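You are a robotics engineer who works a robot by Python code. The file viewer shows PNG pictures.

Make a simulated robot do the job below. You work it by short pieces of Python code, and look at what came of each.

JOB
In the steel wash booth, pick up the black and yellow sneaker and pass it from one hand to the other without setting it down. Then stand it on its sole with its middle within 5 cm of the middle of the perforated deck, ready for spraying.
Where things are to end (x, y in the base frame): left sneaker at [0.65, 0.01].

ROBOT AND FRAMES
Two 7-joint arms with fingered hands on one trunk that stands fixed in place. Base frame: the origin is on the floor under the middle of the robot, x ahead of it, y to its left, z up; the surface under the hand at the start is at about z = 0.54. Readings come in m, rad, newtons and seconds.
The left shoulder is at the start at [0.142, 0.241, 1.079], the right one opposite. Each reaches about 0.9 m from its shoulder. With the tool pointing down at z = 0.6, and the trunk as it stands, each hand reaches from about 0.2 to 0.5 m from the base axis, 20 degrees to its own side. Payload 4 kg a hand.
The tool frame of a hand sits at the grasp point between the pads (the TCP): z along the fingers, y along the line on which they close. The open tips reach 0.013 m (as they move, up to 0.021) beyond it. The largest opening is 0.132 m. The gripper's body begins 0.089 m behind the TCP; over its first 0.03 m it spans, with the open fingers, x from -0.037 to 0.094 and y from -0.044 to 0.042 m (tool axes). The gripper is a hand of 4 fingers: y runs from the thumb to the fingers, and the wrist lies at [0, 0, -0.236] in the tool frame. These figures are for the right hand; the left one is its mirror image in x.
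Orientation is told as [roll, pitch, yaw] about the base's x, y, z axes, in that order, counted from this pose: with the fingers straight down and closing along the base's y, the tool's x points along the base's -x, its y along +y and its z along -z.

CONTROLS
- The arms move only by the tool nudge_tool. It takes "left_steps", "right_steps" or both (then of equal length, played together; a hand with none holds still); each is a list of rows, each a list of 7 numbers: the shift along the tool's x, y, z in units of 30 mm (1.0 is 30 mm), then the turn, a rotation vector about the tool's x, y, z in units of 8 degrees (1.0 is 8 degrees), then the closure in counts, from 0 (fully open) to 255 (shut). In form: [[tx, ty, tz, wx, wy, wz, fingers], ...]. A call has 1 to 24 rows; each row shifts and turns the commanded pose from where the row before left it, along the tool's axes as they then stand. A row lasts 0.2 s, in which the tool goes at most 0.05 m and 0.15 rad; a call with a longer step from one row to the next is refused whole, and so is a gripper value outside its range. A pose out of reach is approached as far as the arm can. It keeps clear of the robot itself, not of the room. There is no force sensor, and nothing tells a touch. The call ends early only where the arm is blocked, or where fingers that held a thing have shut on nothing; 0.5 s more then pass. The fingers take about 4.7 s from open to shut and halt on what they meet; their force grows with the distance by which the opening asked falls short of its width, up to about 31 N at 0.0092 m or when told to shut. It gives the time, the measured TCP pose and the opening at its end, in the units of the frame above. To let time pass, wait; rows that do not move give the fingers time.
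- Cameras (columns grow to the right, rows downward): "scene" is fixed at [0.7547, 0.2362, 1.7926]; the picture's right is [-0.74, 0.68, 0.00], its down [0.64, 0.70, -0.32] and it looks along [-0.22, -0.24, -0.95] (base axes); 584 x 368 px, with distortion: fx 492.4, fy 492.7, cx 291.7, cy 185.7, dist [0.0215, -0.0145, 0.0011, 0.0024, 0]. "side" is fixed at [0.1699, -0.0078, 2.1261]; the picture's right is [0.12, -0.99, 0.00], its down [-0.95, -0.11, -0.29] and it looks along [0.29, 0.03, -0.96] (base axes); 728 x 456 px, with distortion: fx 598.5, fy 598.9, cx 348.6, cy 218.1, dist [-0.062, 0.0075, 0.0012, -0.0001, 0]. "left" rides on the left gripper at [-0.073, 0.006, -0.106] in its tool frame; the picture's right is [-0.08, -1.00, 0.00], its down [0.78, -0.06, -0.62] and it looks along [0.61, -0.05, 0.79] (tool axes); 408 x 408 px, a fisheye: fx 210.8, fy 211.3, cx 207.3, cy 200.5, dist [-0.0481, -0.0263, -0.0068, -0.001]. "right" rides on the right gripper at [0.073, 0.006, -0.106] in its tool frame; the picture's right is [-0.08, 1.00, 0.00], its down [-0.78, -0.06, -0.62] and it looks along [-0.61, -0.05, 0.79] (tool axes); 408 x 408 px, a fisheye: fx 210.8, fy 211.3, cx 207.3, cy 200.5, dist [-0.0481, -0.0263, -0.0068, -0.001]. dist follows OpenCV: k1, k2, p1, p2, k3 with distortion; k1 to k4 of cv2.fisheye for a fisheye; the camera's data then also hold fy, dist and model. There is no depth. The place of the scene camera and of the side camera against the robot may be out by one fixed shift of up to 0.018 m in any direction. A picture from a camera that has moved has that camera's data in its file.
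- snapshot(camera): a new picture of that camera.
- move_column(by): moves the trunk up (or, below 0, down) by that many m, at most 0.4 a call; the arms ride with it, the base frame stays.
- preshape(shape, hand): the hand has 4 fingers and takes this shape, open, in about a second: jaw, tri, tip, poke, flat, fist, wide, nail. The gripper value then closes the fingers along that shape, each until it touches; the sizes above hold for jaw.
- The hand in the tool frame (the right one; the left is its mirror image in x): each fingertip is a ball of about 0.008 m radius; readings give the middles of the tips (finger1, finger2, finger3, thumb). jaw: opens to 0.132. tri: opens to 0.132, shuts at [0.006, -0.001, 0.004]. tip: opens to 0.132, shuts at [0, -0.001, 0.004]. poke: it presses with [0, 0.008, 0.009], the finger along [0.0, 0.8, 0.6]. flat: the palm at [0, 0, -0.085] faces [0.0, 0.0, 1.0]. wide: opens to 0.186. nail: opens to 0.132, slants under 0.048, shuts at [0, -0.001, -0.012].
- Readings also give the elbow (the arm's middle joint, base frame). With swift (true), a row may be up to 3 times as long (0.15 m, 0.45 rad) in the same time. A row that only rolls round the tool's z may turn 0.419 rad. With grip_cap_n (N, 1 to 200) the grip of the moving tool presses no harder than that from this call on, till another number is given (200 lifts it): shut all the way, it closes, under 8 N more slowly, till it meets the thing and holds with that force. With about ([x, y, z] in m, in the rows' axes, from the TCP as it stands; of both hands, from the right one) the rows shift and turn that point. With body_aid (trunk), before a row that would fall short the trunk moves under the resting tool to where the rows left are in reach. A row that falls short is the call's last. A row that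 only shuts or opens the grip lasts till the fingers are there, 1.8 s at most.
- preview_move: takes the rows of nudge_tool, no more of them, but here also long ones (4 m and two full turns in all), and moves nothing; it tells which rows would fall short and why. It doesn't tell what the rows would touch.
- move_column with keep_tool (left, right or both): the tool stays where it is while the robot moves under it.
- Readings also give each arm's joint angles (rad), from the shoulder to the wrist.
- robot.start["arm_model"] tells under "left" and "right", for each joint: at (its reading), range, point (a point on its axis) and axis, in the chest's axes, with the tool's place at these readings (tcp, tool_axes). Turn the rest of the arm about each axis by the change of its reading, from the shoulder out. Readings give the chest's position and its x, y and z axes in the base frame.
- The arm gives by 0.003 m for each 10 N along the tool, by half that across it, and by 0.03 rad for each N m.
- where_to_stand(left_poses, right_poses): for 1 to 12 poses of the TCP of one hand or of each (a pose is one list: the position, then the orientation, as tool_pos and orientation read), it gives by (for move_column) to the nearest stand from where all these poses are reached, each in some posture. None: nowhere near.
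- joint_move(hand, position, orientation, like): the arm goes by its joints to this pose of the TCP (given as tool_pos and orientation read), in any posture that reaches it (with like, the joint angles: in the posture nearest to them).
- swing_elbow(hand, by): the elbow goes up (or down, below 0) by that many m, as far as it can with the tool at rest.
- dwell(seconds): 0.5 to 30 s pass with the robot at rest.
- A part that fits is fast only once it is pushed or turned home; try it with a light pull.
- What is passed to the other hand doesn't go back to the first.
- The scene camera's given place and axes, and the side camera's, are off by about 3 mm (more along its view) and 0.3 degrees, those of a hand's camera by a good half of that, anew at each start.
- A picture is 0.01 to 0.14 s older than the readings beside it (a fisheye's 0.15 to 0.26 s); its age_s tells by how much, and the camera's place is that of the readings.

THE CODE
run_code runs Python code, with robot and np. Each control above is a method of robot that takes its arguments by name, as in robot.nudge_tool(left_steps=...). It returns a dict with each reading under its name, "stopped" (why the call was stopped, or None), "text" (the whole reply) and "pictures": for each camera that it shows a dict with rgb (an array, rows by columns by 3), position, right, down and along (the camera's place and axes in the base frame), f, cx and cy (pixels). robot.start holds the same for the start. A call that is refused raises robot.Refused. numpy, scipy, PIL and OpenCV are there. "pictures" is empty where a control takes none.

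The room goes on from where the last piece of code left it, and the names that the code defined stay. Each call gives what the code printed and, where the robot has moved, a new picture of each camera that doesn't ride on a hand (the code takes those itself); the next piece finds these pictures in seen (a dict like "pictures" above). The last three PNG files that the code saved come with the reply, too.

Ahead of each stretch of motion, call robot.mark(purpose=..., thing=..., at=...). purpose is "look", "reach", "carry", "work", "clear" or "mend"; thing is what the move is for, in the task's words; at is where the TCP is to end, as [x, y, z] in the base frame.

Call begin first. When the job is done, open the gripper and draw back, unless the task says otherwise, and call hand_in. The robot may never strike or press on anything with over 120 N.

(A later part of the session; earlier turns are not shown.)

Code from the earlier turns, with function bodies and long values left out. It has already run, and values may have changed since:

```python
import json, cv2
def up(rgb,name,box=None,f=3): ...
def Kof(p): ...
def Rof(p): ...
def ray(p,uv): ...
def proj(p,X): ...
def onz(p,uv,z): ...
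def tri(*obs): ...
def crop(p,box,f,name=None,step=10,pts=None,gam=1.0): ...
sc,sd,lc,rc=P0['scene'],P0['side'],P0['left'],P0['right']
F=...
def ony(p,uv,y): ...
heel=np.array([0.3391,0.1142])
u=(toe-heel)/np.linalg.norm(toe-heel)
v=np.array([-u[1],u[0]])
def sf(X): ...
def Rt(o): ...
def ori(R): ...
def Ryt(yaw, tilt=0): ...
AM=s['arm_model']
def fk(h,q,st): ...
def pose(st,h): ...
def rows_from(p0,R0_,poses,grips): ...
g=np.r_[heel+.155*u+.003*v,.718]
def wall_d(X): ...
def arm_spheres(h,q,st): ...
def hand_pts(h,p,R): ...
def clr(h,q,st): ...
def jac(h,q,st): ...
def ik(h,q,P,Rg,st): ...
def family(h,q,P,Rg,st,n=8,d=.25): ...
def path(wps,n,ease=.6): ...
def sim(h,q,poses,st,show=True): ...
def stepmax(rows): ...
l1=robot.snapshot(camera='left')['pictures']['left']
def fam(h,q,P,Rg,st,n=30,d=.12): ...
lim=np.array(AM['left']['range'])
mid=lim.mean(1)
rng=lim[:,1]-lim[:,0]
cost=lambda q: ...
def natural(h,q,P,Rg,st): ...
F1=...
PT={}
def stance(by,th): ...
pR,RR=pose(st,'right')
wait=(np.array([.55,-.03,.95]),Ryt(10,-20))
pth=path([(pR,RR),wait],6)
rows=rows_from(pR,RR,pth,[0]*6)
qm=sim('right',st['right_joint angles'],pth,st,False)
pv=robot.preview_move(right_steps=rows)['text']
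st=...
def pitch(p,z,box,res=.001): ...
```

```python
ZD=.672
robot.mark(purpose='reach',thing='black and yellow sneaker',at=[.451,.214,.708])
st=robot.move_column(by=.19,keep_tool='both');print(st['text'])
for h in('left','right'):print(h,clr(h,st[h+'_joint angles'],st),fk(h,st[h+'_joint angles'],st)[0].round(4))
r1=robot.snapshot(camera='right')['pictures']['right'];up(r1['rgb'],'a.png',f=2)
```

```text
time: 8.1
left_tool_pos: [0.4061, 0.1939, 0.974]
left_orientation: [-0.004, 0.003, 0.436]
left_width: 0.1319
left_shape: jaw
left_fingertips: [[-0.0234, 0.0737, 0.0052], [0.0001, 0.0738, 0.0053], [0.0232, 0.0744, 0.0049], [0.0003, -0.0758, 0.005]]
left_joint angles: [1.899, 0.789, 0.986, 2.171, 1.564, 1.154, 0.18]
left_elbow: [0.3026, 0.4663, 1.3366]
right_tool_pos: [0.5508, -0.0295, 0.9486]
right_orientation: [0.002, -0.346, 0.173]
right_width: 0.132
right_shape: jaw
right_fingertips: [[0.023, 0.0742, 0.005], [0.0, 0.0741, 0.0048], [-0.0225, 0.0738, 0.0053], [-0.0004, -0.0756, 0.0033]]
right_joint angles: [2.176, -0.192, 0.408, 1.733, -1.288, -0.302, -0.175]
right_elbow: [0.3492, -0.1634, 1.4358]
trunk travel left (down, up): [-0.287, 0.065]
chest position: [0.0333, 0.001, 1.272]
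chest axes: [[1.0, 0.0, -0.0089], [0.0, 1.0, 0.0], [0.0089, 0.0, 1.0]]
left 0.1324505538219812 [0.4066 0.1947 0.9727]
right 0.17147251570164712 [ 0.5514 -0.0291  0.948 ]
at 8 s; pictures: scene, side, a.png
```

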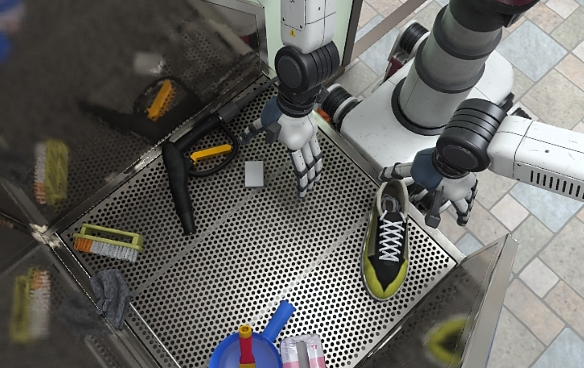

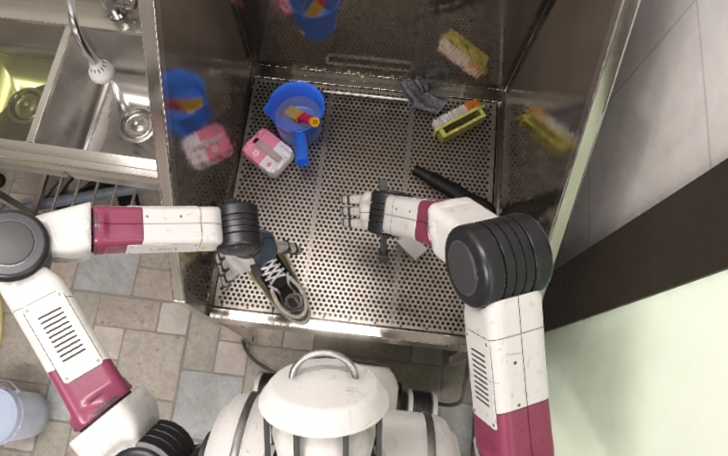

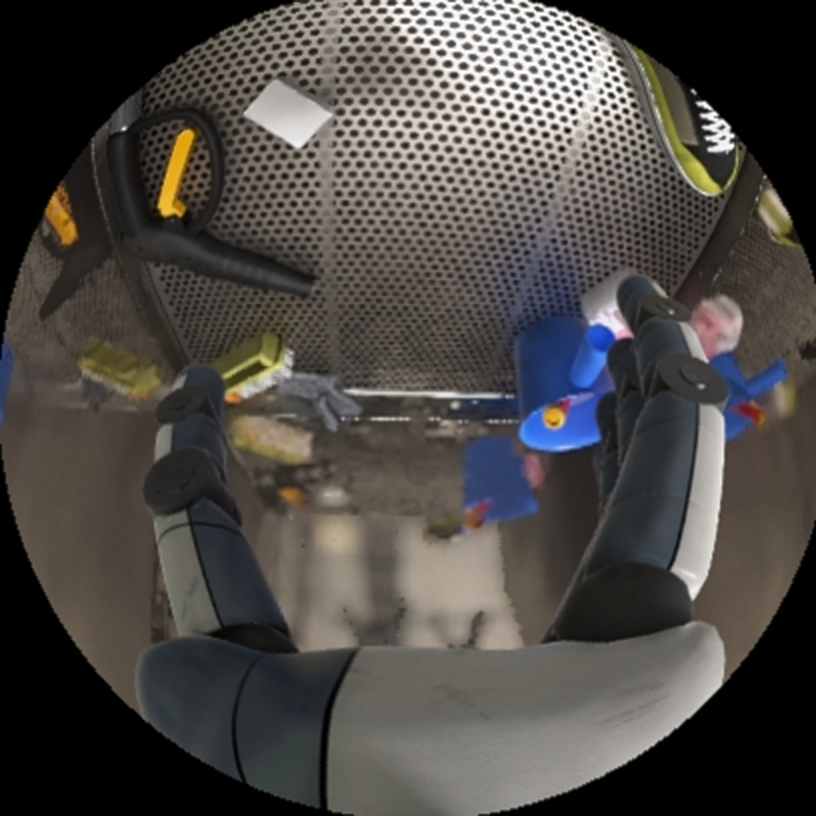

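```python
def S3(a,b,z): return np.r_[heel+a*u+b*v,z]
pts=[S3(a,b,z) for a,b in((.13,-.043),(.18,-.047),(.22,-.041)) for z in(.672,.682,.692,.702,.712)]
crop(r1,(295,5,385,110),10,'a.png',pts=pts,gam=.7)
sd1=seen['side']
crop(sd1,(250,250,330,335),10,'b.png',pts=[S3(a,b,.70) for a in(-.01,0,.02,.04,.06,.08) for b in(-.04,-.03,0,.03,.04)],gam=.7)
g=S3(.151,.002,.708);Rg=Ryt(41,-6)
pre=g-Rg[:,2]*.095
pth=path([pose(st,'left'),(g-Rg[:,2]*.16,Ryt(38,-5)),(pre,Rg)],7)
q=sim('left',st['left_joint angles'],pth+path([(pre,Rg),(g,Rg)],4),st)
family('left',q,g,Rg,st,5)
```

```text
[0.413 0.195 0.961] [1.88 0.78 0.97 2.15 1.53 1.13 0.22] [0.309 0.465 1.332] arm 0.126 hand 0.06 
[0.422 0.197 0.939] [1.83 0.75 0.95 2.11 1.47 1.11 0.28] [0.317 0.459 1.321] arm 0.112 hand 0.058 
[0.431 0.2   0.91 ] [1.77 0.72 0.93 2.07 1.4  1.07 0.36] [0.325 0.451 1.307] arm 0.096 hand 0.056 
[0.438 0.202 0.879] [1.71 0.69 0.91 2.01 1.32 1.04 0.45] [0.333 0.442 1.289] arm 0.08 hand 0.054 
[0.442 0.205 0.848] [1.64 0.66 0.89 1.96 1.25 1.   0.51] [0.34  0.434 1.27 ] arm 0.065 hand 0.053 
[0.444 0.207 0.82 ] [1.58 0.63 0.88 1.9  1.2  0.97 0.55] [0.344 0.427 1.253] arm 0.052 hand 0.052 
[0.445 0.208 0.802] [1.54 0.62 0.87 1.86 1.18 0.95 0.57] [0.346 0.422 1.242] arm 0.044 hand 0.051 
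[0.446 0.209 0.784] [1.51 0.6  0.86 1.82 1.16 0.92 0.57] [0.347 0.417 1.23 ] arm 0.036 hand 0.049 
[0.448 0.211 0.755] [1.44 0.57 0.86 1.74 1.13 0.88 0.56] [0.349 0.409 1.211] arm 0.025 hand 0.047 
[0.451 0.213 0.726] [1.38 0.54 0.85 1.66 1.12 0.84 0.55] [0.349 0.4   1.192] arm 0.015 hand 0.045 
[0.452 0.214 0.708] [1.34 0.52 0.85 1.6  1.11 0.81 0.54] [0.349 0.394 1.18 ] arm 0.009 hand 0.044 
     [0.76 0.67 1.72 1.6  0.8  1.25 0.18] [0.254 0.431 1.065] -0.002
     [0.89 0.67 1.54 1.6  0.87 1.18 0.25] [0.274 0.432 1.088] -0.003
     [1.01 0.66 1.36 1.6  0.93 1.09 0.32] [0.293 0.43  1.11 ] -0.002
     [1.13 0.63 1.19 1.6  0.99 1.01 0.39] [0.312 0.423 1.134] 0.001
     [1.24 0.59 1.02 1.6  1.05 0.91 0.46] [0.331 0.411 1.157] 0.003
   * [1.34 0.52 0.85 1.6  1.11 0.81 0.54] [0.349 0.394 1.18 ] 0.009
     [1.43 0.44 0.69 1.6  1.17 0.7  0.61] [0.365 0.371 1.202] 0.018
     [1.51 0.34 0.53 1.6  1.22 0.58 0.69] [0.379 0.343 1.221] 0.031
     [1.56 0.23 0.39 1.6  1.26 0.45 0.78] [0.389 0.31  1.238] 0.048
     [1.6  0.11 0.25 1.6  1.29 0.32 0.88] [0.396 0.274 1.25 ] 0.07
     [1.62 0.   0.13 1.6  1.27 0.21 1.01] [0.397 0.24  1.257] 0.09
at 8 s; pictures: a.png, b.png
```

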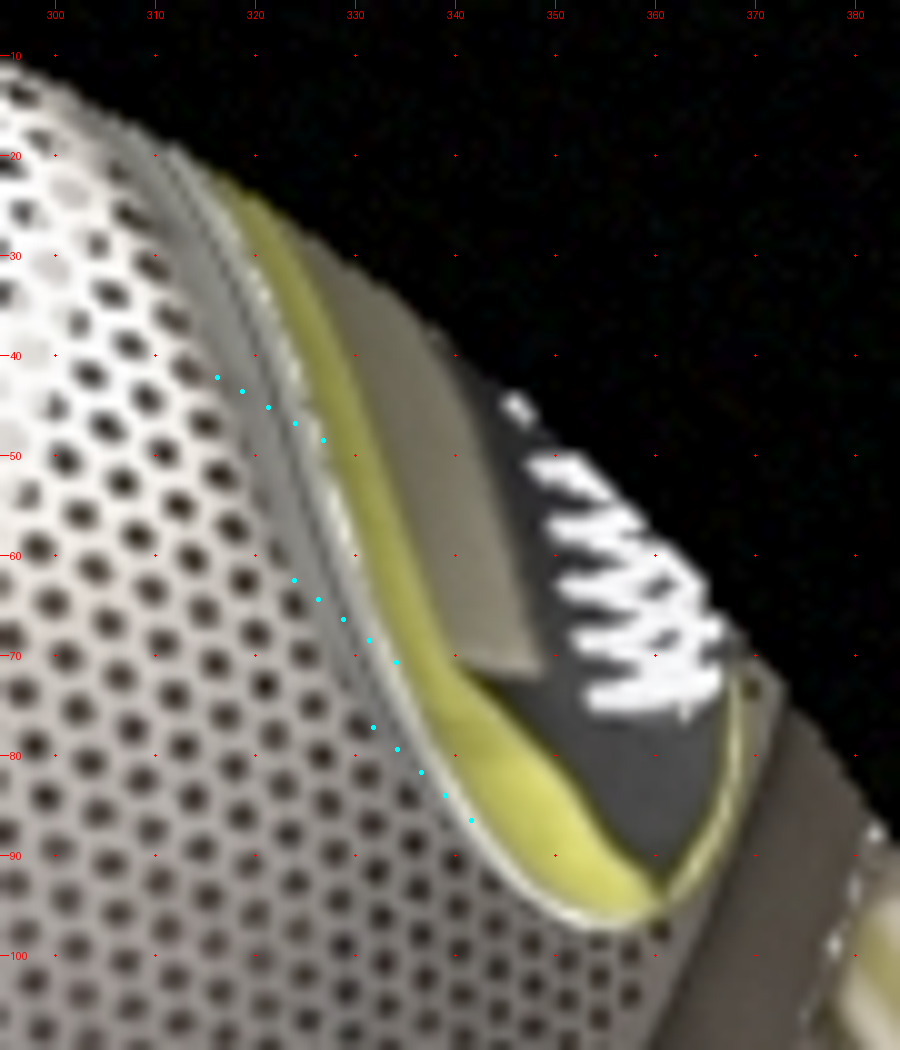

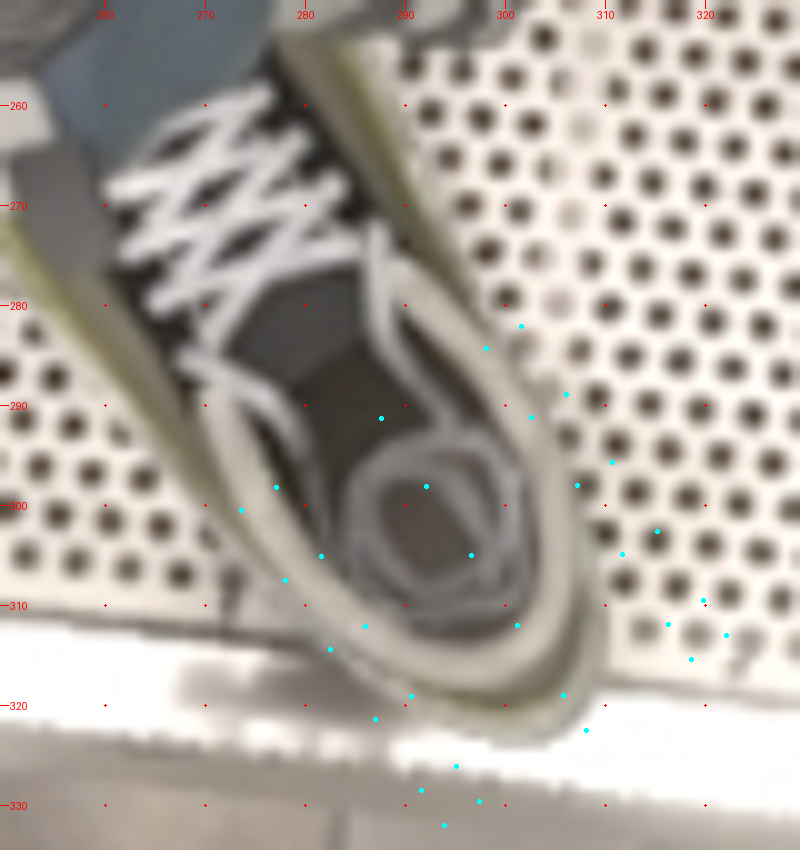

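```python
g=S3(.152,.002,.707);pre=g-Rg[:,2]*.105
qg,e=ik('left',[1.58,.17,.32,1.6,1.28,.39,.83],g,Rg,st)
qp=sim('left',qg,path([(g,Rg),(pre,Rg)],3),st)
q0=np.array(st['left_joint angles']);ok=True
for a in np.linspace(0,1,7):
    qq=q0*(1-a)+qp*a;p,R,pts,_=fk('left',qq,st);c=(round(clr('left',qq,st),3),wall_d(hand_pts('left',p,R)).min().round(3));ok&=min(c)>.035
    print(p.round(3),np.degrees(ori(R)).round(0),pts[3].round(3),c)
if ok:
    robot.mark(purpose='reach',thing='black and yellow sneaker',at=g.tolist())
    st=robot.joint_move(hand='left',position=pre.tolist(),orientation=ori(Rg).tolist(),like=qp.tolist());print(st['text'])
    l2=robot.snapshot(camera='left')['pictures']['left']
    crop(l2,(0,0,408,408),3,'a.png',step=50,pts=[g+Rg@np.array([x,y,.008]) for x in(-.023,0,.023) for y in(-.066,-.047,.047,.066)]+list(PT.values()))
```

```text
[0.45  0.213 0.737] [1.67 0.19 0.32 1.69 1.28 0.41 0.84] [0.394 0.296 1.272] arm 0.069 hand 0.046 
[0.447 0.21  0.781] [1.79 0.2  0.32 1.81 1.32 0.43 0.83] [0.39  0.301 1.314] arm 0.082 hand 0.049 
[0.445 0.208 0.811] [1.87 0.21 0.33 1.88 1.36 0.44 0.81] [0.385 0.303 1.342] arm 0.093 hand 0.051 
[0.407 0.195 0.973] [-0.  0. 25.] [0.305 0.468 1.337] (np.float64(0.132), np.float64(0.06))
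[0.411 0.186 0.939] [ 0.  0. 29.] [0.325 0.443 1.34 ] (np.float64(0.121), np.float64(0.07))
[0.415 0.182 0.907] [ 1. -1. 32.] [0.342 0.417 1.341] (np.float64(0.111), np.float64(0.074))
[0.42  0.183 0.878] [ 1. -2. 35.] [0.356 0.39  1.342] (np.float64(0.104), np.float64(0.074))
[0.426 0.188 0.851] [ 1. -3. 38.] [0.369 0.362 1.343] (np.float64(0.099), np.float64(0.069))
[0.434 0.197 0.829] [ 0. -4. 40.] [0.378 0.333 1.342] (np.float64(0.095), np.float64(0.061))
[0.445 0.208 0.811] [-0. -6. 41.] [0.385 0.303 1.342] (np.float64(0.093), np.float64(0.051))
time: 9.7
left_tool_pos: [0.4437, 0.2085, 0.8116]
left_orientation: [-0.002, -0.106, 0.718]
left_width: 0.1319
left_shape: jaw
left_fingertips: [[-0.0234, 0.0737, 0.0052], [0.0001, 0.0738, 0.0053], [0.0232, 0.0744, 0.0049], [0.0003, -0.0758, 0.005]]
left_joint angles: [1.857, 0.216, 0.332, 1.871, 1.354, 0.445, 0.803]
left_elbow: [0.3824, 0.3068, 1.3417]
right_tool_pos: [0.5507, -0.0296, 0.9488]
right_orientation: [0.002, -0.346, 0.173]
right_width: 0.132
right_shape: jaw
right_fingertips: [[0.023, 0.0742, 0.005], [0.0, 0.0741, 0.0048], [-0.0225, 0.0738, 0.0053], [-0.0004, -0.0756, 0.0033]]
right_joint angles: [2.169, -0.197, 0.403, 1.73, -1.292, -0.297, -0.168]
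right_elbow: [0.346, -0.162, 1.4397]
trunk travel left (down, up): [-0.287, 0.065]
chest position: [0.0309, -0.0003, 1.2767]
chest axes: [[1.0, 0.0, -0.0076], [0.0, 1.0, -0.0001], [0.0076, 0.0001, 1.0]]
at 10 s; pictures: scene, side, a.png
```

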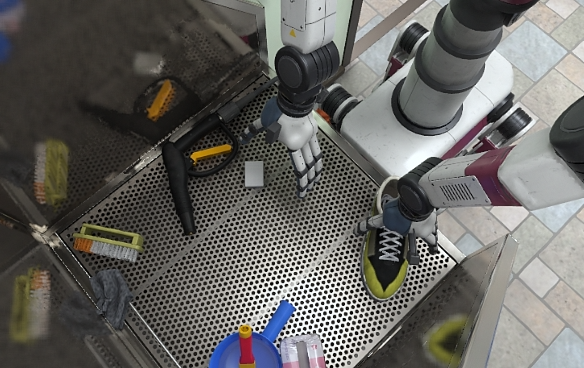

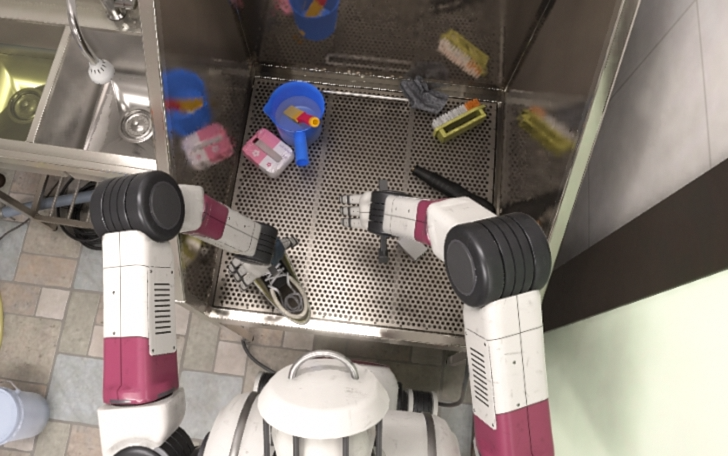

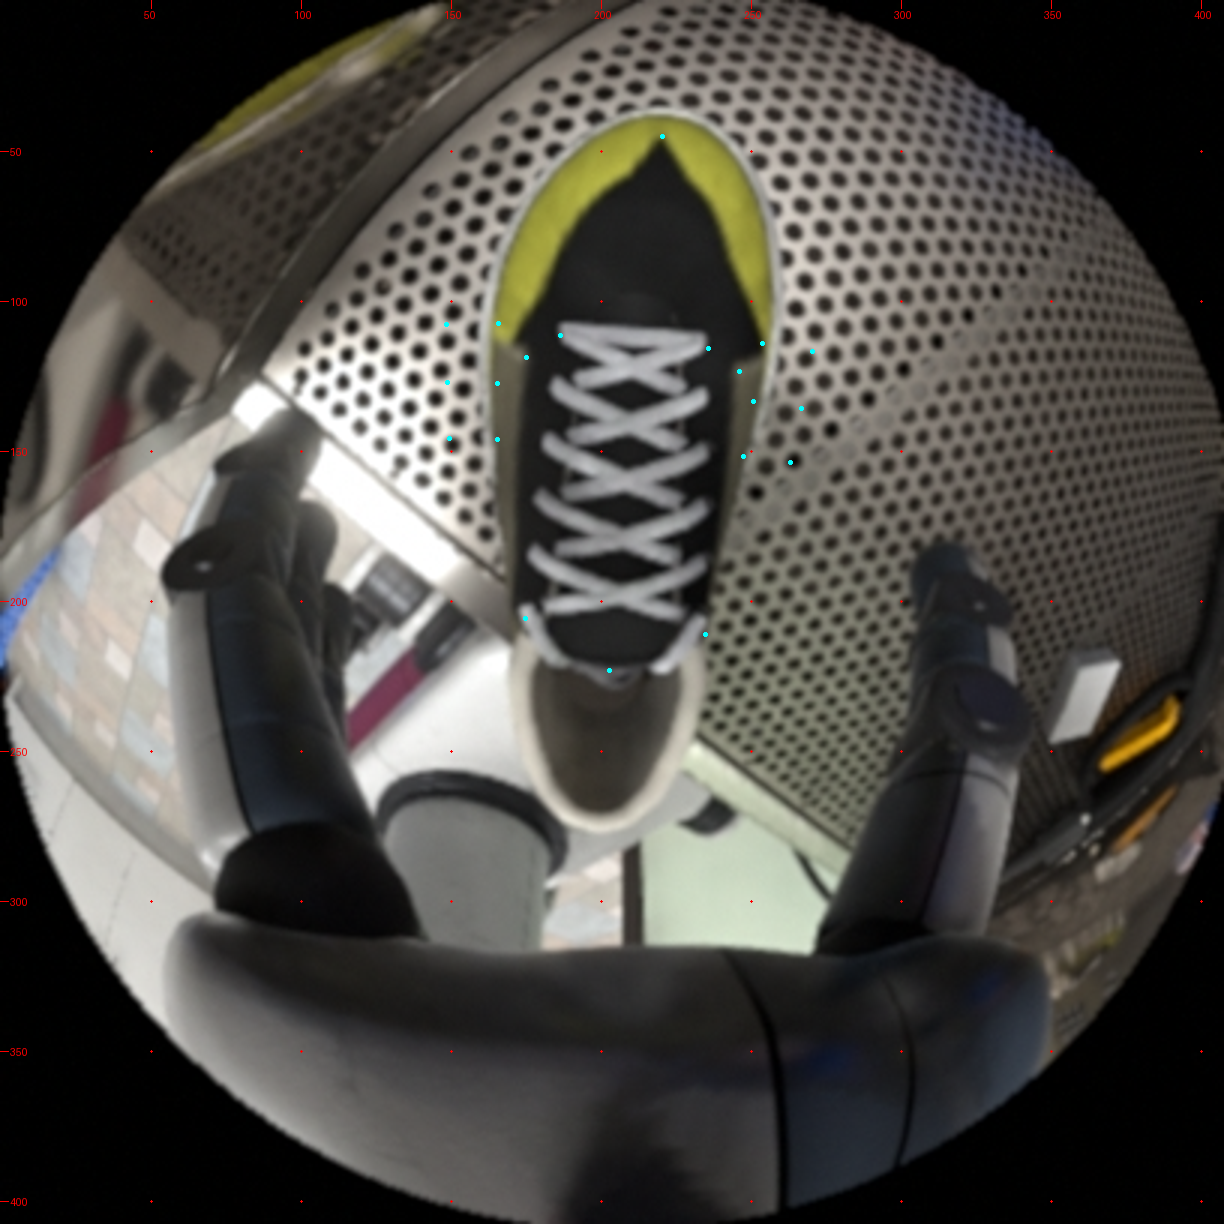

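```python
g=S3(.153,.0025,.707)
pth=path([pose(st,'left'),(g,Rg)],6)
rows=rows_from(*pose(st,'left'),pth,[0,0,0,6,14,24])
robot.mark(purpose='reach',thing='black and yellow sneaker',at=g.tolist())
st=robot.nudge_tool(left_steps=rows)
def brief(st):
    print('t',st['time'],'stopped',st['stopped'])
    for h in('left','right'):print(h,st[h+'_tool_pos'],np.degrees(st[h+'_orientation']).round(1),'w',st[h+'_width'],st[h+'_fingertips'],'\n   q',st[h+'_joint angles'],'elbow',st[h+'_elbow'],'clr',round(clr(h,st[h+'_joint angles'],st),3))
brief(st)
if st['stopped'] is None and np.linalg.norm(pose(st,'left')[0]-g)<.004:
    st=robot.nudge_tool(left_steps=[[0,0,0,0,0,0,255]]);print(st['text'])
l3=robot.snapshot(camera='left')['pictures']['left']
crop(l3,(0,0,408,408),3,'a.png',step=50,pts=list(PT.values()));stg=st
```

```text
t 11.4 stopped None
left [0.4541, 0.214, 0.7055] [ 0.2 -6.  40.9] w 0.1224 [[-0.0234, 0.0668, 0.0059], [-0.0002, 0.0666, 0.0068], [0.0228, 0.0664, 0.0059], [-0.0002, -0.0664, 0.0058]] 
   q [1.562, 0.178, 0.325, 1.566, 1.309, 0.387, 0.784] elbow [0.3911, 0.2917, 1.2429] clr 0.058
right [0.5507, -0.0295, 0.949] [  0.1 -19.8   9.9] w 0.132 [[0.023, 0.0742, 0.005], [0.0, 0.0741, 0.0048], [-0.0225, 0.0738, 0.0053], [-0.0004, -0.0756, 0.0033]] 
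   q [2.169, -0.197, 0.403, 1.73, -1.292, -0.297, -0.168] elbow [0.346, -0.162, 1.4397] clr 0.171
time: 13.5
left_tool_pos: [0.4541, 0.2159, 0.7059]
left_orientation: [-0.005, -0.105, 0.715]
left_width: 0.0945
left_shape: jaw
left_fingertips: [[-0.0229, 0.0556, 0.0062], [0.0, 0.0571, 0.0059], [0.0231, 0.0527, 0.0052], [0.0005, -0.0592, 0.0034]]
left_joint angles: [1.562, 0.18, 0.326, 1.567, 1.292, 0.387, 0.796]
left_elbow: [0.3927, 0.2952, 1.239]
right_tool_pos: [0.5507, -0.0295, 0.949]
right_orientation: [0.002, -0.346, 0.173]
right_width: 0.132
right_shape: jaw
right_fingertips: [[0.023, 0.0742, 0.005], [0.0, 0.0741, 0.0048], [-0.0225, 0.0738, 0.0053], [-0.0004, -0.0756, 0.0033]]
right_joint angles: [2.169, -0.197, 0.403, 1.73, -1.292, -0.297, -0.168]
right_elbow: [0.346, -0.162, 1.4397]
left joints allow a turn about the tool's z of: [6.283, -2.618]
trunk travel left (down, up): [-0.287, 0.065]
chest position: [0.0308, -0.0003, 1.2766]
chest axes: [[1.0, 0.0, -0.0076], [0.0, 1.0, -0.0001], [0.0076, 0.0001, 1.0]]
at 13 s; pictures: scene, side, a.png
```

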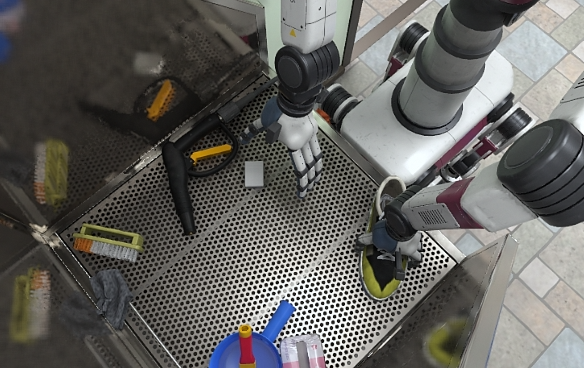

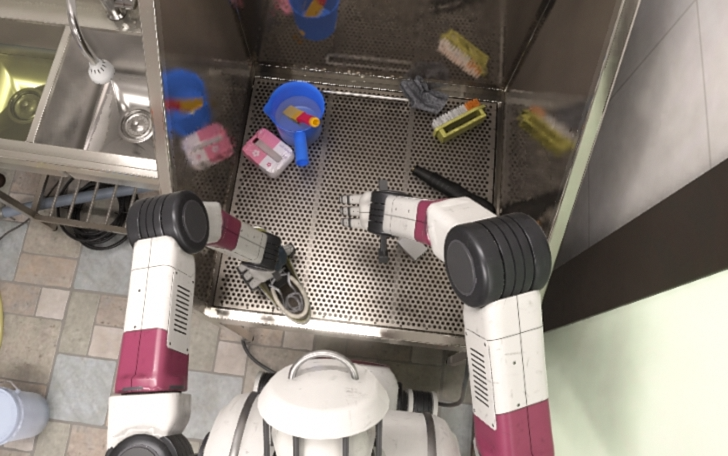

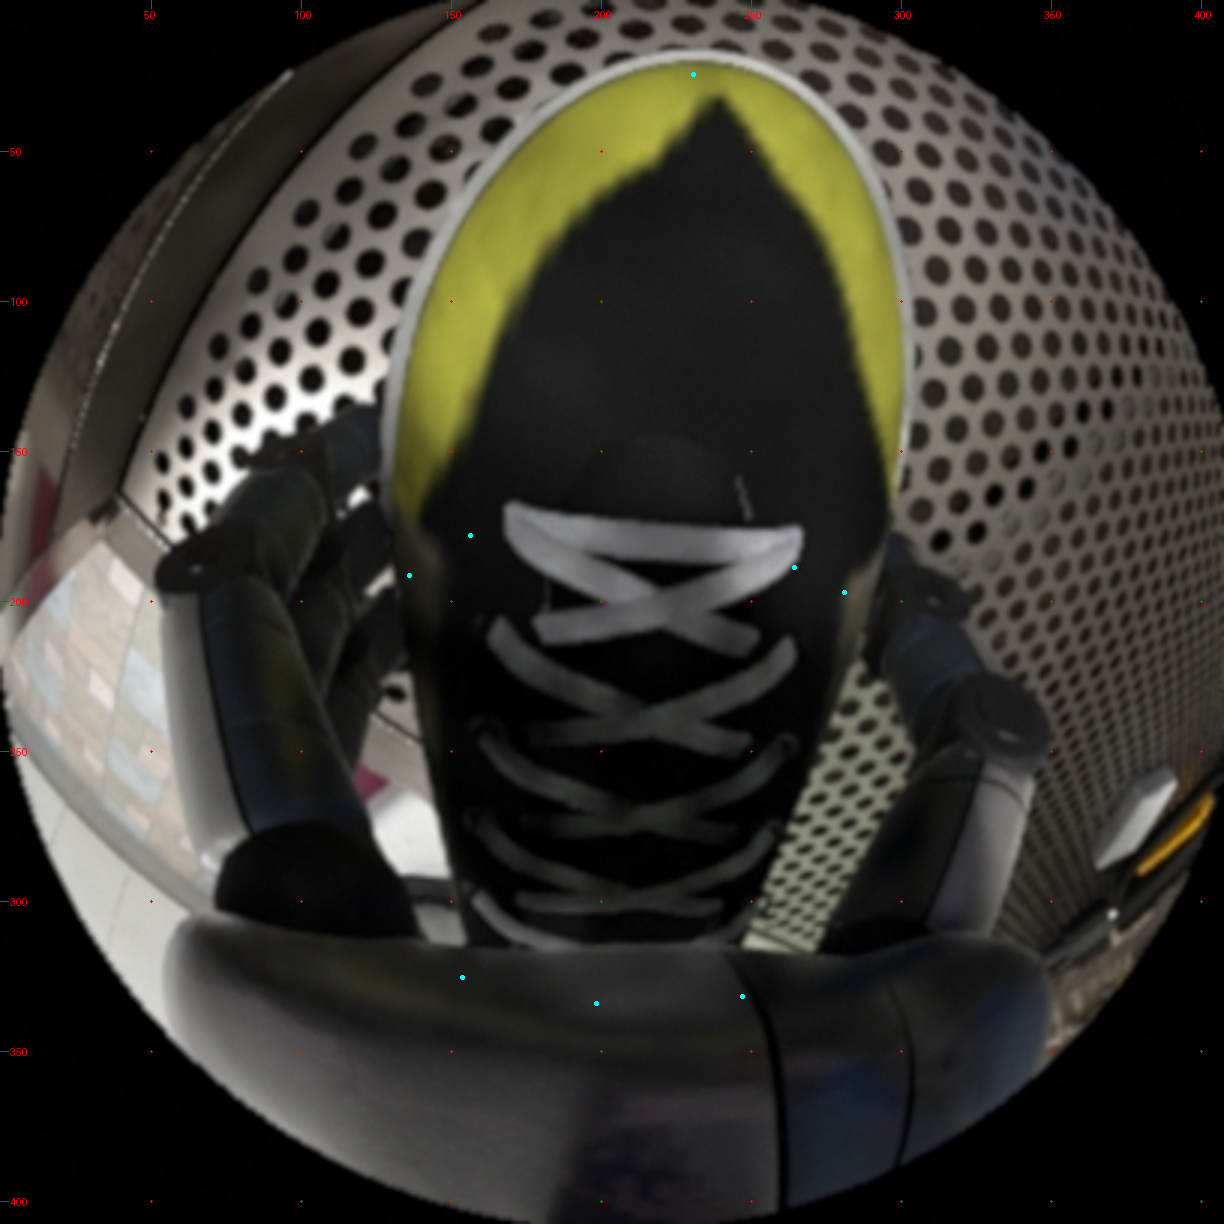

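```python
cL=(g.copy(),Rg.copy());cR=wait
lift=(g+np.array([.008,-.014,.075]),Ryt(40,-6))
pth=path([cL,(g+[0,-.001,.035],Rg),lift],6)
sim('left',st['left_joint angles'],pth,st)
robot.mark(purpose='carry',thing='black and yellow sneaker',at=[.56,.078,.84])
st=robot.nudge_tool(left_steps=rows_from(*cL,pth,[255]*6));cL=lift;brief(st)
l4=robot.snapshot(camera='left')['pictures']['left'];r4=robot.snapshot(camera='right')['pictures']['right']
up(np.hstack([l3['rgb'],l4['rgb']]),'a.png',f=2)
```

```text
[0.453 0.216 0.716] [1.59 0.19 0.32 1.6  1.3  0.39 0.79] [0.39  0.295 1.252] arm 0.06 hand 0.043 
[0.453 0.216 0.73 ] [1.63 0.19 0.32 1.64 1.31 0.4  0.79] [0.391 0.297 1.265] arm 0.065 hand 0.043 
[0.453 0.215 0.747] [1.68 0.2  0.32 1.68 1.32 0.41 0.79] [0.39  0.299 1.28 ] arm 0.069 hand 0.044 
[0.456 0.211 0.762] [1.72 0.2  0.33 1.71 1.35 0.41 0.76] [0.39  0.298 1.295] arm 0.075 hand 0.047 
[0.459 0.206 0.774] [1.75 0.19 0.33 1.73 1.4  0.42 0.73] [0.39  0.295 1.306] arm 0.081 hand 0.052 
[0.461 0.202 0.782] [1.77 0.18 0.34 1.74 1.43 0.43 0.7 ] [0.389 0.294 1.312] arm 0.086 hand 0.056 
t 15.1 stopped None
left [0.4623, 0.2021, 0.7808] [ 0.3 -6.  40. ] w 0.0931 [[-0.0232, 0.0554, 0.0059], [0.0, 0.0571, 0.0059], [0.024, 0.0516, 0.0048], [0.0005, -0.0592, 0.0034]] 
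   q [1.766, 0.183, 0.342, 1.737, 1.442, 0.435, 0.689] elbow [0.392, 0.2926, 1.3105] clr 0.086
right [0.551, -0.0296, 0.9487] [  0.1 -19.8   9.9] w 0.132 [[0.023, 0.0742, 0.005], [0.0, 0.0741, 0.0048], [-0.0225, 0.0738, 0.0053], [-0.0004, -0.0756, 0.0033]] 
   q [2.169, -0.197, 0.403, 1.73, -1.292, -0.297, -0.168] elbow [0.346, -0.162, 1.4397] clr 0.171
at 15 s; pictures: scene, side, a.png
```

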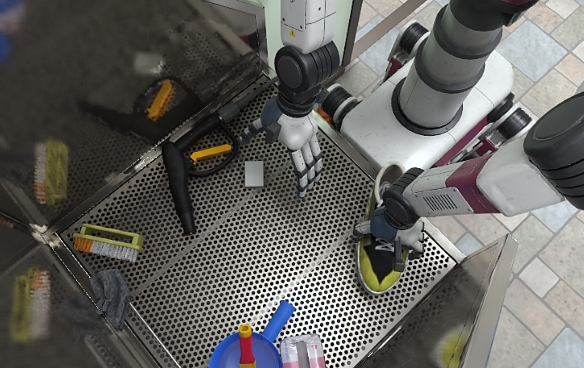

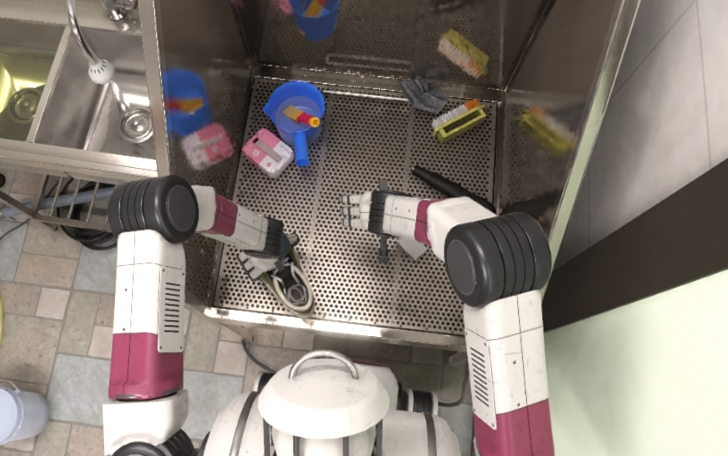

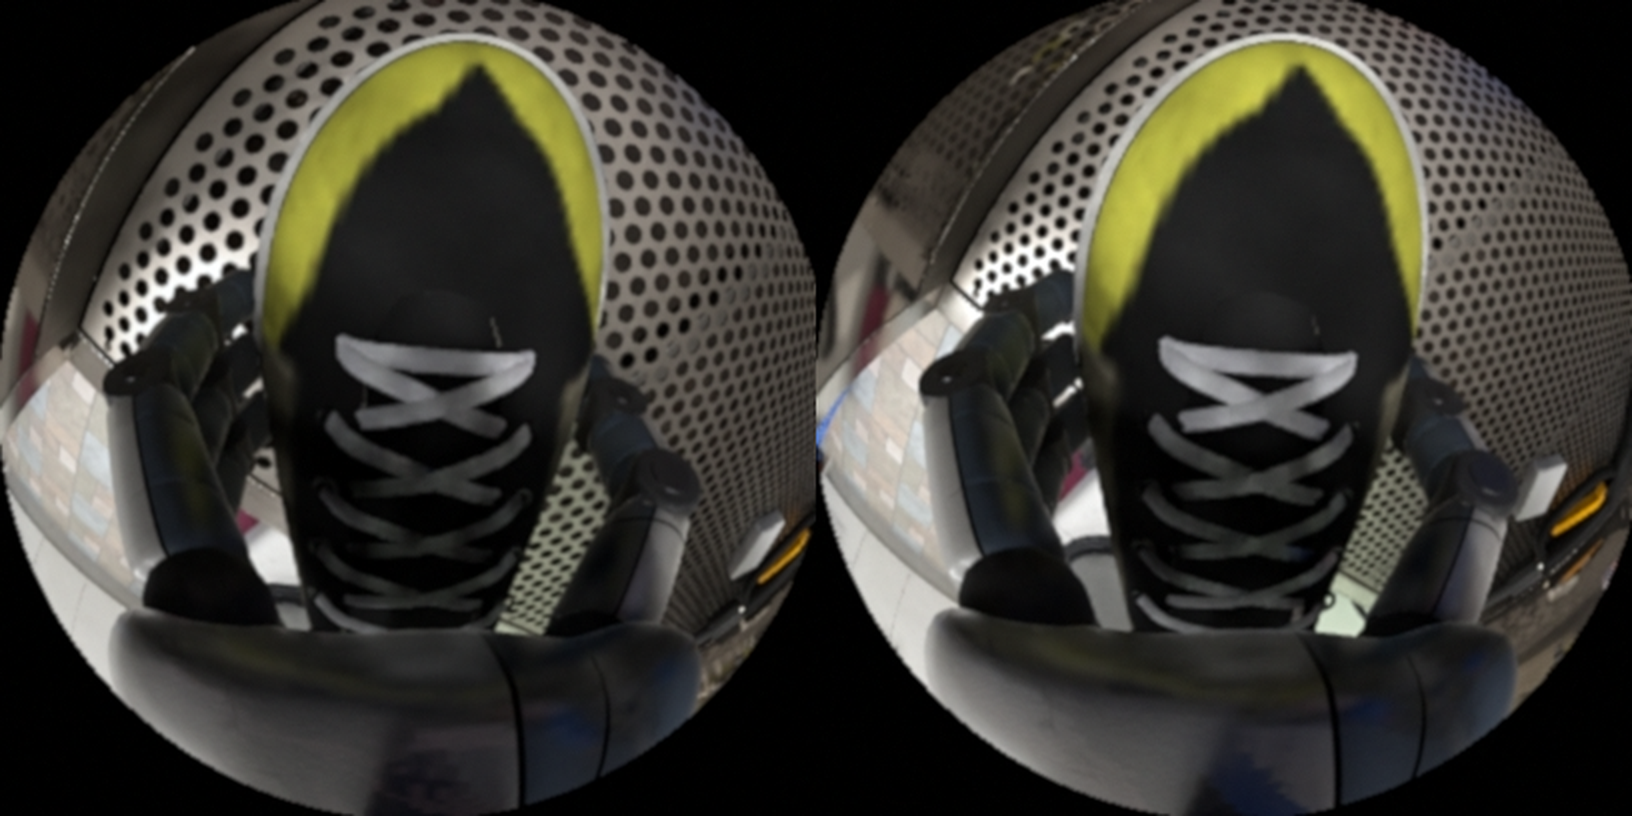

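```python
Tg=pose(stg,'left')
def shoe_pt(cl,a,b,z): return cl[0]+cl[1]@(Tg[1].T@(S3(a,b,z)-Tg[0]))
def hand_sph(h,p,R,w=.132):
    m=-1 if h=='left' else 1;S=[];t=w/2+.009
    for x in(-.023,0,.023):
        for y,z,r in((t,.005,.009),((t+.07)/2,-.015,.011),(.068,-.04,.012),(.052,-.065,.012)):S.append([x,y,z,r])
    for y,z,r in((t,.005,.009),((t+.072)/2,-.015,.011),(.07,-.04,.014),(.052,-.065,.014)):S.append([0,-y,z,r])
    for x in(-.018,.018):
        for y in(-.022,.022):S.append([x,y,-.111,.027])
    S+=[[0,0,-.16,.038],[m*.078,.006,-.112,.02]]
    S=np.array(S);S[:,:3]=S[:,:3]@R.T+p;return S
def gap(A,B): return (np.linalg.norm(A[:,None,:3]-B[None,:,:3],axis=2)-A[:,None,3]-B[None,:,3]).min().round(3)
def sim2(pl,pr,st,wl=.093,wr=.132):
    ql=np.array(st['left_joint angles']);qr=np.array(st['right_joint angles'])
    for a,b in zip(pl,pr):
        ql,e1=ik('left',ql,*a,st);qr,e2=ik('right',qr,*b,st)
        HL,HR=hand_sph('left',*a,wl),hand_sph('right',*b,wr);AL,AR=arm_spheres('left',ql,st),arm_spheres('right',qr,st)
        print(a[0].round(3),b[0].round(3),'hands',gap(HL,HR),'arms',min(gap(AL,np.vstack([AR,HR])),gap(HL,AR)),'wall',round(clr('left',ql,st),3),round(clr('right',qr,st),3),ql.round(2),qr.round(2),'ERR' if max(e1,e2)>1e-3 else '')
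hoL=(np.array([.56,.085,.84]),Ryt(35,-6))
Rr=Ryt(34.5,-26);hoR=(shoe_pt(hoL,.067,.003,.724),Rr);preR=(hoR[0]-Rr[:,2]*.10,Rr)
print(hoR[0],preR[0],'toe',shoe_pt(hoL,.262,0,.69))
n=10
pl=path([cL,(np.array([.505,.148,.825]),Ryt(38,-6)),hoL],n)
pr=path([cR,(np.array([.49,-.015,.955]),Ryt(24,-24)),preR],8);pr+=[pr[-1]]*2
pr2=path([preR,hoR],4)
sim2(pl+[hoL]*4,pr+pr2,st)
rl=rows_from(*cL,pl+[hoL]*4,[255]*14);rr=rows_from(*cR,pr+pr2,[0]*14);print(stepmax(rl),stepmax(rr))
print(robot.preview_move(left_steps=rl,right_steps=rr)['text'])
```

```text
[0.48840885 0.03643539 0.85813095] [0.45228153 0.01160578 0.94801035] toe [0.65000608 0.14559336 0.82405936]
[0.466 0.196 0.789] [ 0.541 -0.029  0.952] hands 0.1 arms 0.095 wall 0.09 0.175 [1.78 0.18 0.35 1.74 1.47 0.44 0.67] [ 2.2  -0.24  0.37  1.77 -1.34 -0.23 -0.1 ] 
[0.473 0.187 0.798] [ 0.528 -0.027  0.953] hands 0.083 arms 0.081 wall 0.097 0.186 [1.8  0.17 0.37 1.73 1.53 0.46 0.61] [ 2.27 -0.36  0.29  1.83 -1.43 -0.07  0.04] 
[0.483 0.175 0.809] [ 0.513 -0.023  0.954] hands 0.062 arms 0.061 wall 0.105 0.191 [1.81 0.16 0.4  1.71 1.61 0.49 0.54] [ 2.31 -0.4   0.27  1.9   0.23  0.06 -1.64] 
[0.494 0.161 0.818] [ 0.497 -0.018  0.955] hands 0.037 arms 0.044 wall 0.113 0.189 [1.81 0.15 0.44 1.67 1.68 0.53 0.47] [ 2.32 -0.38  0.31  1.96  0.19  0.13 -1.67] 
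[0.506 0.146 0.826] [ 0.482 -0.011  0.955] hands 0.022 arms 0.033 wall 0.117 0.188 [1.81 0.14 0.48 1.63 1.74 0.57 0.4 ] [ 2.32 -0.37  0.34  2.01  0.16  0.19 -1.7 ] 
[0.519 0.131 0.831] [ 0.469 -0.003  0.953] hands 0.028 arms 0.035 wall 0.121 0.187 [1.79 0.13 0.52 1.57 1.79 0.61 0.33] [ 2.32 -0.36  0.37  2.05  0.13  0.23 -1.72] 
[0.532 0.116 0.836] [0.459 0.006 0.95 ] hands 0.033 arms 0.049 wall 0.125 0.188 [1.78 0.11 0.56 1.5  1.83 0.66 0.27] [ 2.32 -0.37  0.38  2.07  0.1   0.26 -1.74] 
[0.544 0.103 0.838] [0.452 0.012 0.948] hands 0.045 arms 0.053 wall 0.129 0.188 [1.76 0.09 0.59 1.44 1.87 0.69 0.22] [ 2.31 -0.37  0.4   2.08  0.09  0.28 -1.75] 
[0.553 0.092 0.84 ] [0.452 0.012 0.948] hands 0.052 arms 0.056 wall 0.132 0.188 [1.73 0.07 0.62 1.38 1.89 0.72 0.17] [ 2.31 -0.37  0.4   2.08  0.09  0.28 -1.75] 
[0.56  0.085 0.84 ] [0.452 0.012 0.948] hands 0.059 arms 0.058 wall 0.135 0.188 [1.72 0.06 0.63 1.34 1.91 0.75 0.15] [ 2.31 -0.37  0.4   2.08  0.09  0.28 -1.75] 
[0.56  0.085 0.84 ] [0.459 0.016 0.931] hands 0.053 arms 0.054 wall 0.135 0.19 [1.72 0.06 0.63 1.34 1.91 0.75 0.15] [ 2.25 -0.39  0.37  2.02  0.09  0.29 -1.75] 
[0.56  0.085 0.84 ] [0.47  0.024 0.903] hands 0.04 arms 0.052 wall 0.135 0.191 [1.72 0.06 0.63 1.34 1.91 0.75 0.15] [ 2.15 -0.4   0.35  1.94  0.14  0.3  -1.82] 
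[0.56  0.085 0.84 ] [0.481 0.032 0.876] hands 0.024 arms 0.05 wall 0.135 0.191 [1.72 0.06 0.63 1.34 1.91 0.75 0.15] [ 2.05 -0.4   0.33  1.84  0.22  0.3  -1.93] 
[0.56  0.085 0.84 ] [0.488 0.036 0.858] hands 0.018 arms 0.049 wall 0.135 0.191 [1.72 0.06 0.63 1.34 1.91 0.75 0.15] [ 1.99 -0.4   0.32  1.78  0.26  0.29 -1.98] 
(np.float64(0.021), np.float64(0.013)) (np.float64(0.031), np.float64(0.071))
every row is in reach
left fingertips at the last pose, as now bent (base frame): [[0.548, 0.142, 0.836], [0.529, 0.13, 0.834], [0.512, 0.114, 0.832], [0.595, 0.036, 0.836]]
right fingertips at the last pose, as now bent (base frame): [[0.431, 0.087, 0.843], [0.448, 0.099, 0.853], [0.465, 0.111, 0.864], [0.532, -0.024, 0.854]]
at 15 s; pictures: scene, side
```

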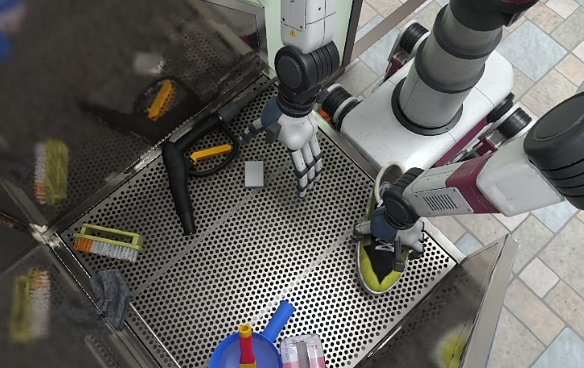

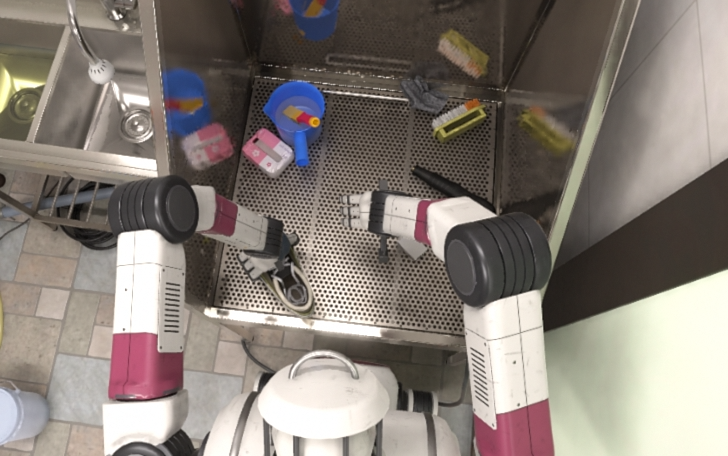

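```python
hoL=(np.array([.565,.075,.835]),Ryt(30,-6))
Rr=Ryt(29.5,-26);hoR=(shoe_pt(hoL,.067,.003,.724),Rr);preR=(hoR[0]-Rr[:,2]*.112,Rr)
print(hoR[0],preR[0],'toe',shoe_pt(hoL,.262,0,.69))
yawP=12;uP=np.array([np.cos(np.radians(yawP)),np.sin(np.radians(yawP))])
plR=(np.r_[np.array([.652,.01])-uP*(.128-.067),.724],Ryt(yawP,-26))
qq,e=ik('right',[2.0,.1,.7,2.05,-2.1,-.55,0.2],*preR,st);family('right',qq,*preR,st,5,.15)
print('on');sim('right',qq,path([preR,hoR],3)+path([hoR,(plR[0]+[-.01,0,.06],plR[1]),plR],6)+path([plR,(plR[0]-plR[1][:,2]*.12,plR[1]),(plR[0]+[-.09,-.05,.24],plR[1])],5),st)
pl=path([cL,(np.array([.51,.142,.818]),Ryt(35,-6)),hoL],8)
S2=dict(st);S2['right_joint angles']=qq
sim2(pl,[preR]*8,S2)
q0=np.array(st['right_joint angles'])
for a in np.linspace(0,1,6):
    q_=q0*(1-a)+qq*a;p,R,pts,_=fk('right',q_,st)
    print(p.round(3),np.degrees(ori(R)).round(0),pts[3].round(3),round(clr('right',q_,st),3),gap(hand_sph('right',p,R),np.vstack([hand_sph('left',*cL,.093),arm_spheres('left',st['left_joint angles'],st)])))
```

```text
[0.48944859 0.03285977 0.85313095] [0.44671624 0.00868297 0.95379588] toe [0.65994463 0.12751824 0.81905936]
     [ 1.7   0.33  1.09  2.1  -2.2  -1.04 -0.08] [ 0.384 -0.328  1.304] 0.044
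     [ 1.78  0.29  1.01  2.1  -2.19 -0.97 -0.02] [ 0.384 -0.315  1.328] 0.057
     [ 1.85  0.24  0.94  2.1  -2.18 -0.9   0.05] [ 0.383 -0.301  1.35 ] 0.071
     [ 1.92  0.19  0.87  2.1  -2.18 -0.82  0.12] [ 0.38  -0.284  1.372] 0.088
     [ 1.98  0.14  0.8   2.1  -2.19 -0.75  0.19] [ 0.375 -0.266  1.392] 0.106
   * [ 2.04  0.08  0.74  2.1  -2.21 -0.68  0.27] [ 0.369 -0.247  1.41 ] 0.125
     [ 2.09  0.02  0.69  2.1  -2.23 -0.61  0.36] [ 0.362 -0.228  1.425] 0.144
     [ 2.14 -0.04  0.64  2.1  -2.27 -0.55  0.45] [ 0.354 -0.208  1.438] 0.155
     [ 2.18 -0.1   0.6   2.1  -2.32 -0.49  0.55] [ 0.346 -0.19   1.448] 0.161
     [ 2.21 -0.15  0.56  2.1  -2.38 -0.44  0.66] [ 0.337 -0.173  1.456] 0.166
     [ 2.24 -0.2   0.53  2.1  -2.45 -0.4   0.76] [ 0.33  -0.158  1.461] 0.171
on
[0.459 0.016 0.925] [ 1.96  0.05  0.72  2.02 -2.25 -0.67  0.27] [ 0.379 -0.238  1.383] arm 0.134 hand 0.239 
[0.477 0.026 0.882] [ 1.84  0.    0.69  1.88 -2.29 -0.64  0.26] [ 0.389 -0.224  1.343] arm 0.148 hand 0.229 
[0.489 0.033 0.853] [ 1.77 -0.03  0.67  1.78 -2.31 -0.61  0.24] [ 0.392 -0.213  1.317] arm 0.153 hand 0.222 
[0.51  0.024 0.849] [ 1.76 -0.02  0.65  1.72 -2.26 -0.59  0.23] [ 0.393 -0.215  1.314] arm 0.153 hand 0.23 
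[0.54  0.011 0.836] [ 1.73 -0.03  0.62  1.61 -2.2  -0.55  0.2 ] [ 0.394 -0.214  1.303] arm 0.149 hand 0.243 
[0.566 0.001 0.813] [ 1.66 -0.05  0.59  1.47 -2.13 -0.53  0.18] [ 0.394 -0.207  1.279] arm 0.139 hand 0.233 
[ 0.582 -0.003  0.784] [ 1.57 -0.08  0.58  1.33 -2.07 -0.53  0.18] [ 0.392 -0.197  1.249] arm 0.131 hand 0.229 
[ 0.59  -0.003  0.75 ] [ 1.48 -0.11  0.55  1.19 -2.05 -0.49  0.12] [ 0.386 -0.188  1.216] arm 0.125 hand 0.229 
[ 0.592 -0.003  0.724] [ 1.4  -0.13  0.53  1.08 -2.03 -0.46  0.08] [ 0.379 -0.181  1.19 ] arm 0.121 hand 0.229 
[ 0.574 -0.004  0.757] [ 1.51 -0.09  0.56  1.29 -2.14 -0.52  0.23] [ 0.389 -0.194  1.227] arm 0.124 hand 0.228 
[ 0.549 -0.011  0.812] [ 1.66 -0.03  0.61  1.55 -2.2  -0.61  0.34] [ 0.395 -0.213  1.28 ] arm 0.136 hand 0.221 
[ 0.526 -0.022  0.873] [ 1.83  0.03  0.64  1.78 -2.18 -0.67  0.38] [ 0.39  -0.234  1.338] arm 0.138 hand 0.21 
[ 0.51  -0.039  0.929] [ 1.99  0.1   0.66  1.94 -2.13 -0.69  0.37] [ 0.376 -0.257  1.39 ] arm 0.115 hand 0.192 
[ 0.502 -0.053  0.964] [ 2.09  0.14  0.67  2.03 -2.07 -0.68  0.33] [ 0.362 -0.272  1.422] arm 0.1 hand 0.179 
[0.468 0.193 0.789] [0.447 0.009 0.954] hands 0.054 arms 0.045 wall 0.092 0.125 [1.78 0.17 0.36 1.73 1.49 0.44 0.64] [ 2.04  0.08  0.74  2.1  -2.21 -0.68  0.27] 
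[0.48  0.179 0.799] [0.447 0.009 0.954] hands 0.044 arms 0.042 wall 0.101 0.125 [1.79 0.16 0.39 1.7  1.58 0.47 0.55] [ 2.04  0.08  0.74  2.1  -2.21 -0.68  0.27] 
[0.494 0.161 0.809] [0.447 0.009 0.954] hands 0.037 arms 0.038 wall 0.111 0.125 [1.79 0.14 0.43 1.65 1.67 0.51 0.44] [ 2.04  0.08  0.74  2.1  -2.21 -0.68  0.27] 
[0.511 0.141 0.818] [0.447 0.009 0.954] hands 0.037 arms 0.04 wall 0.116 0.125 [1.78 0.13 0.49 1.59 1.74 0.57 0.34] [ 2.04  0.08  0.74  2.1  -2.21 -0.68  0.27] 
[0.528 0.12  0.825] [0.447 0.009 0.954] hands 0.04 arms 0.047 wall 0.122 0.125 [1.76 0.11 0.54 1.51 1.81 0.62 0.24] [ 2.04  0.08  0.74  2.1  -2.21 -0.68  0.27] 
[0.543 0.101 0.831] [0.447 0.009 0.954] hands 0.046 arms 0.055 wall 0.128 0.125 [1.74 0.08 0.59 1.43 1.86 0.68 0.16] [ 2.04  0.08  0.74  2.1  -2.21 -0.68  0.27] 
[0.556 0.085 0.834] [0.447 0.009 0.954] hands 0.056 arms 0.059 wall 0.134 0.125 [1.71 0.06 0.62 1.35 1.89 0.72 0.09] [ 2.04  0.08  0.74  2.1  -2.21 -0.68  0.27] 
[0.565 0.075 0.835] [0.447 0.009 0.954] hands 0.064 arms 0.062 wall 0.138 0.125 [1.69 0.04 0.64 1.3  1.91 0.75 0.05] [ 2.04  0.08  0.74  2.1  -2.21 -0.68  0.27] 
[ 0.549 -0.03   0.949] [  0. -20.  10.] [ 0.344 -0.163  1.439] 0.171 0.101
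[ 0.518 -0.032  0.938] [ -2. -17.  14.] [ 0.351 -0.179  1.434] 0.165 0.098
[ 0.492 -0.03   0.932] [ -2. -17.  19.] [ 0.357 -0.196  1.429] 0.16 0.088
[ 0.473 -0.022  0.933] [ -2. -18.  23.] [ 0.362 -0.213  1.423] 0.154 0.077
[ 0.458 -0.009  0.94 ] [ -2. -21.  27.] [ 0.366 -0.23   1.416] 0.142 0.065
[0.447 0.009 0.954] [  0. -26.  29.] [ 0.369 -0.247  1.41 ] 0.125 0.048
at 15 s; pictures: none, as the robot has not moved
```

```python
robot.mark(purpose='reach',thing='black and yellow sneaker (heel, for the handover)',at=hoR[0].tolist())
st=robot.joint_move(hand='right',position=preR[0].tolist(),orientation=ori(Rr).tolist(),like=qq.tolist());brief(st);cR=preR
rl=rows_from(*cL,pl,[255]*8);pv=robot.preview_move(left_steps=rl)['text'];print(pv)
if st['stopped'] is None and pv.startswith('every row') and np.linalg.norm(pose(st,'right')[0]-preR[0])<.005:
    robot.mark(purpose='carry',thing='black and yellow sneaker',at=hoL[0].tolist())
    st=robot.nudge_tool(left_steps=rl);cL=hoL;brief(st)
l5=robot.snapshot(camera='left')['pictures']['left'];r5=robot.snapshot(camera='right')['pictures']['right']
mL=pose(st,'left')
pts=[mL[0]+mL[1]@Tg[1].T@(X-Tg[0]) for X in list(PT.values())+[S3(0,0,.773)]]+[hoR[0]+Rr@np.array([x,y,.007]) for x in(-.023,0,.023) for y in(-.066,-.037,.037,.066)]
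crop(r5,(0,0,408,408),3,'a.png',step=50,pts=pts,gam=.8);up(np.hstack([l4['rgb'],l5['rgb']]),'b.png',f=2)
```

```text
t 16.7 stopped None
left [0.4627, 0.202, 0.781] [ 0.3 -6.  40. ] w 0.0931 [[-0.0232, 0.0554, 0.0059], [0.0, 0.0571, 0.0059], [0.024, 0.0516, 0.0048], [0.0005, -0.0592, 0.0034]] 
   q [1.768, 0.185, 0.342, 1.737, 1.445, 0.435, 0.688] elbow [0.392, 0.2926, 1.3105] clr 0.086
right [0.4472, 0.0093, 0.953] [ -0.1 -26.   29.4] w 0.132 [[0.023, 0.0742, 0.005], [0.0, 0.0741, 0.0048], [-0.0225, 0.0738, 0.0053], [-0.0004, -0.0756, 0.0033]] 
   q [2.049, 0.072, 0.742, 2.11, -2.206, -0.677, 0.283] elbow [0.37, -0.2433, 1.4099] clr 0.126
every row is in reach
left fingertips at the last pose, as now bent (base frame): [[0.558, 0.133, 0.831], [0.538, 0.123, 0.829], [0.52, 0.108, 0.827], [0.595, 0.023, 0.831]]
t 18.6 stopped None
left [0.5655, 0.0741, 0.8335] [ 0.  -6.  29.9] w 0.0928 [[-0.0232, 0.0554, 0.0059], [0.0011, 0.0546, 0.0058], [0.024, 0.0516, 0.0048], [0.0005, -0.0592, 0.0034]] 
   q [1.688, 0.047, 0.661, 1.302, 1.89, 0.761, 0.058] elbow [0.3961, 0.2402, 1.2899] clr 0.137
right [0.4472, 0.0089, 0.9526] [ -0.1 -26.   29.3] w 0.132 [[0.023, 0.0742, 0.005], [0.0, 0.0741, 0.0048], [-0.0225, 0.0738, 0.0053], [-0.0004, -0.0756, 0.0033]] 
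   q [2.049, 0.072, 0.74, 2.108, -2.206, -0.675, 0.281] elbow [0.37, -0.2433, 1.4099] clr 0.126
at 19 s; pictures: scene, side, a.png, b.png
```

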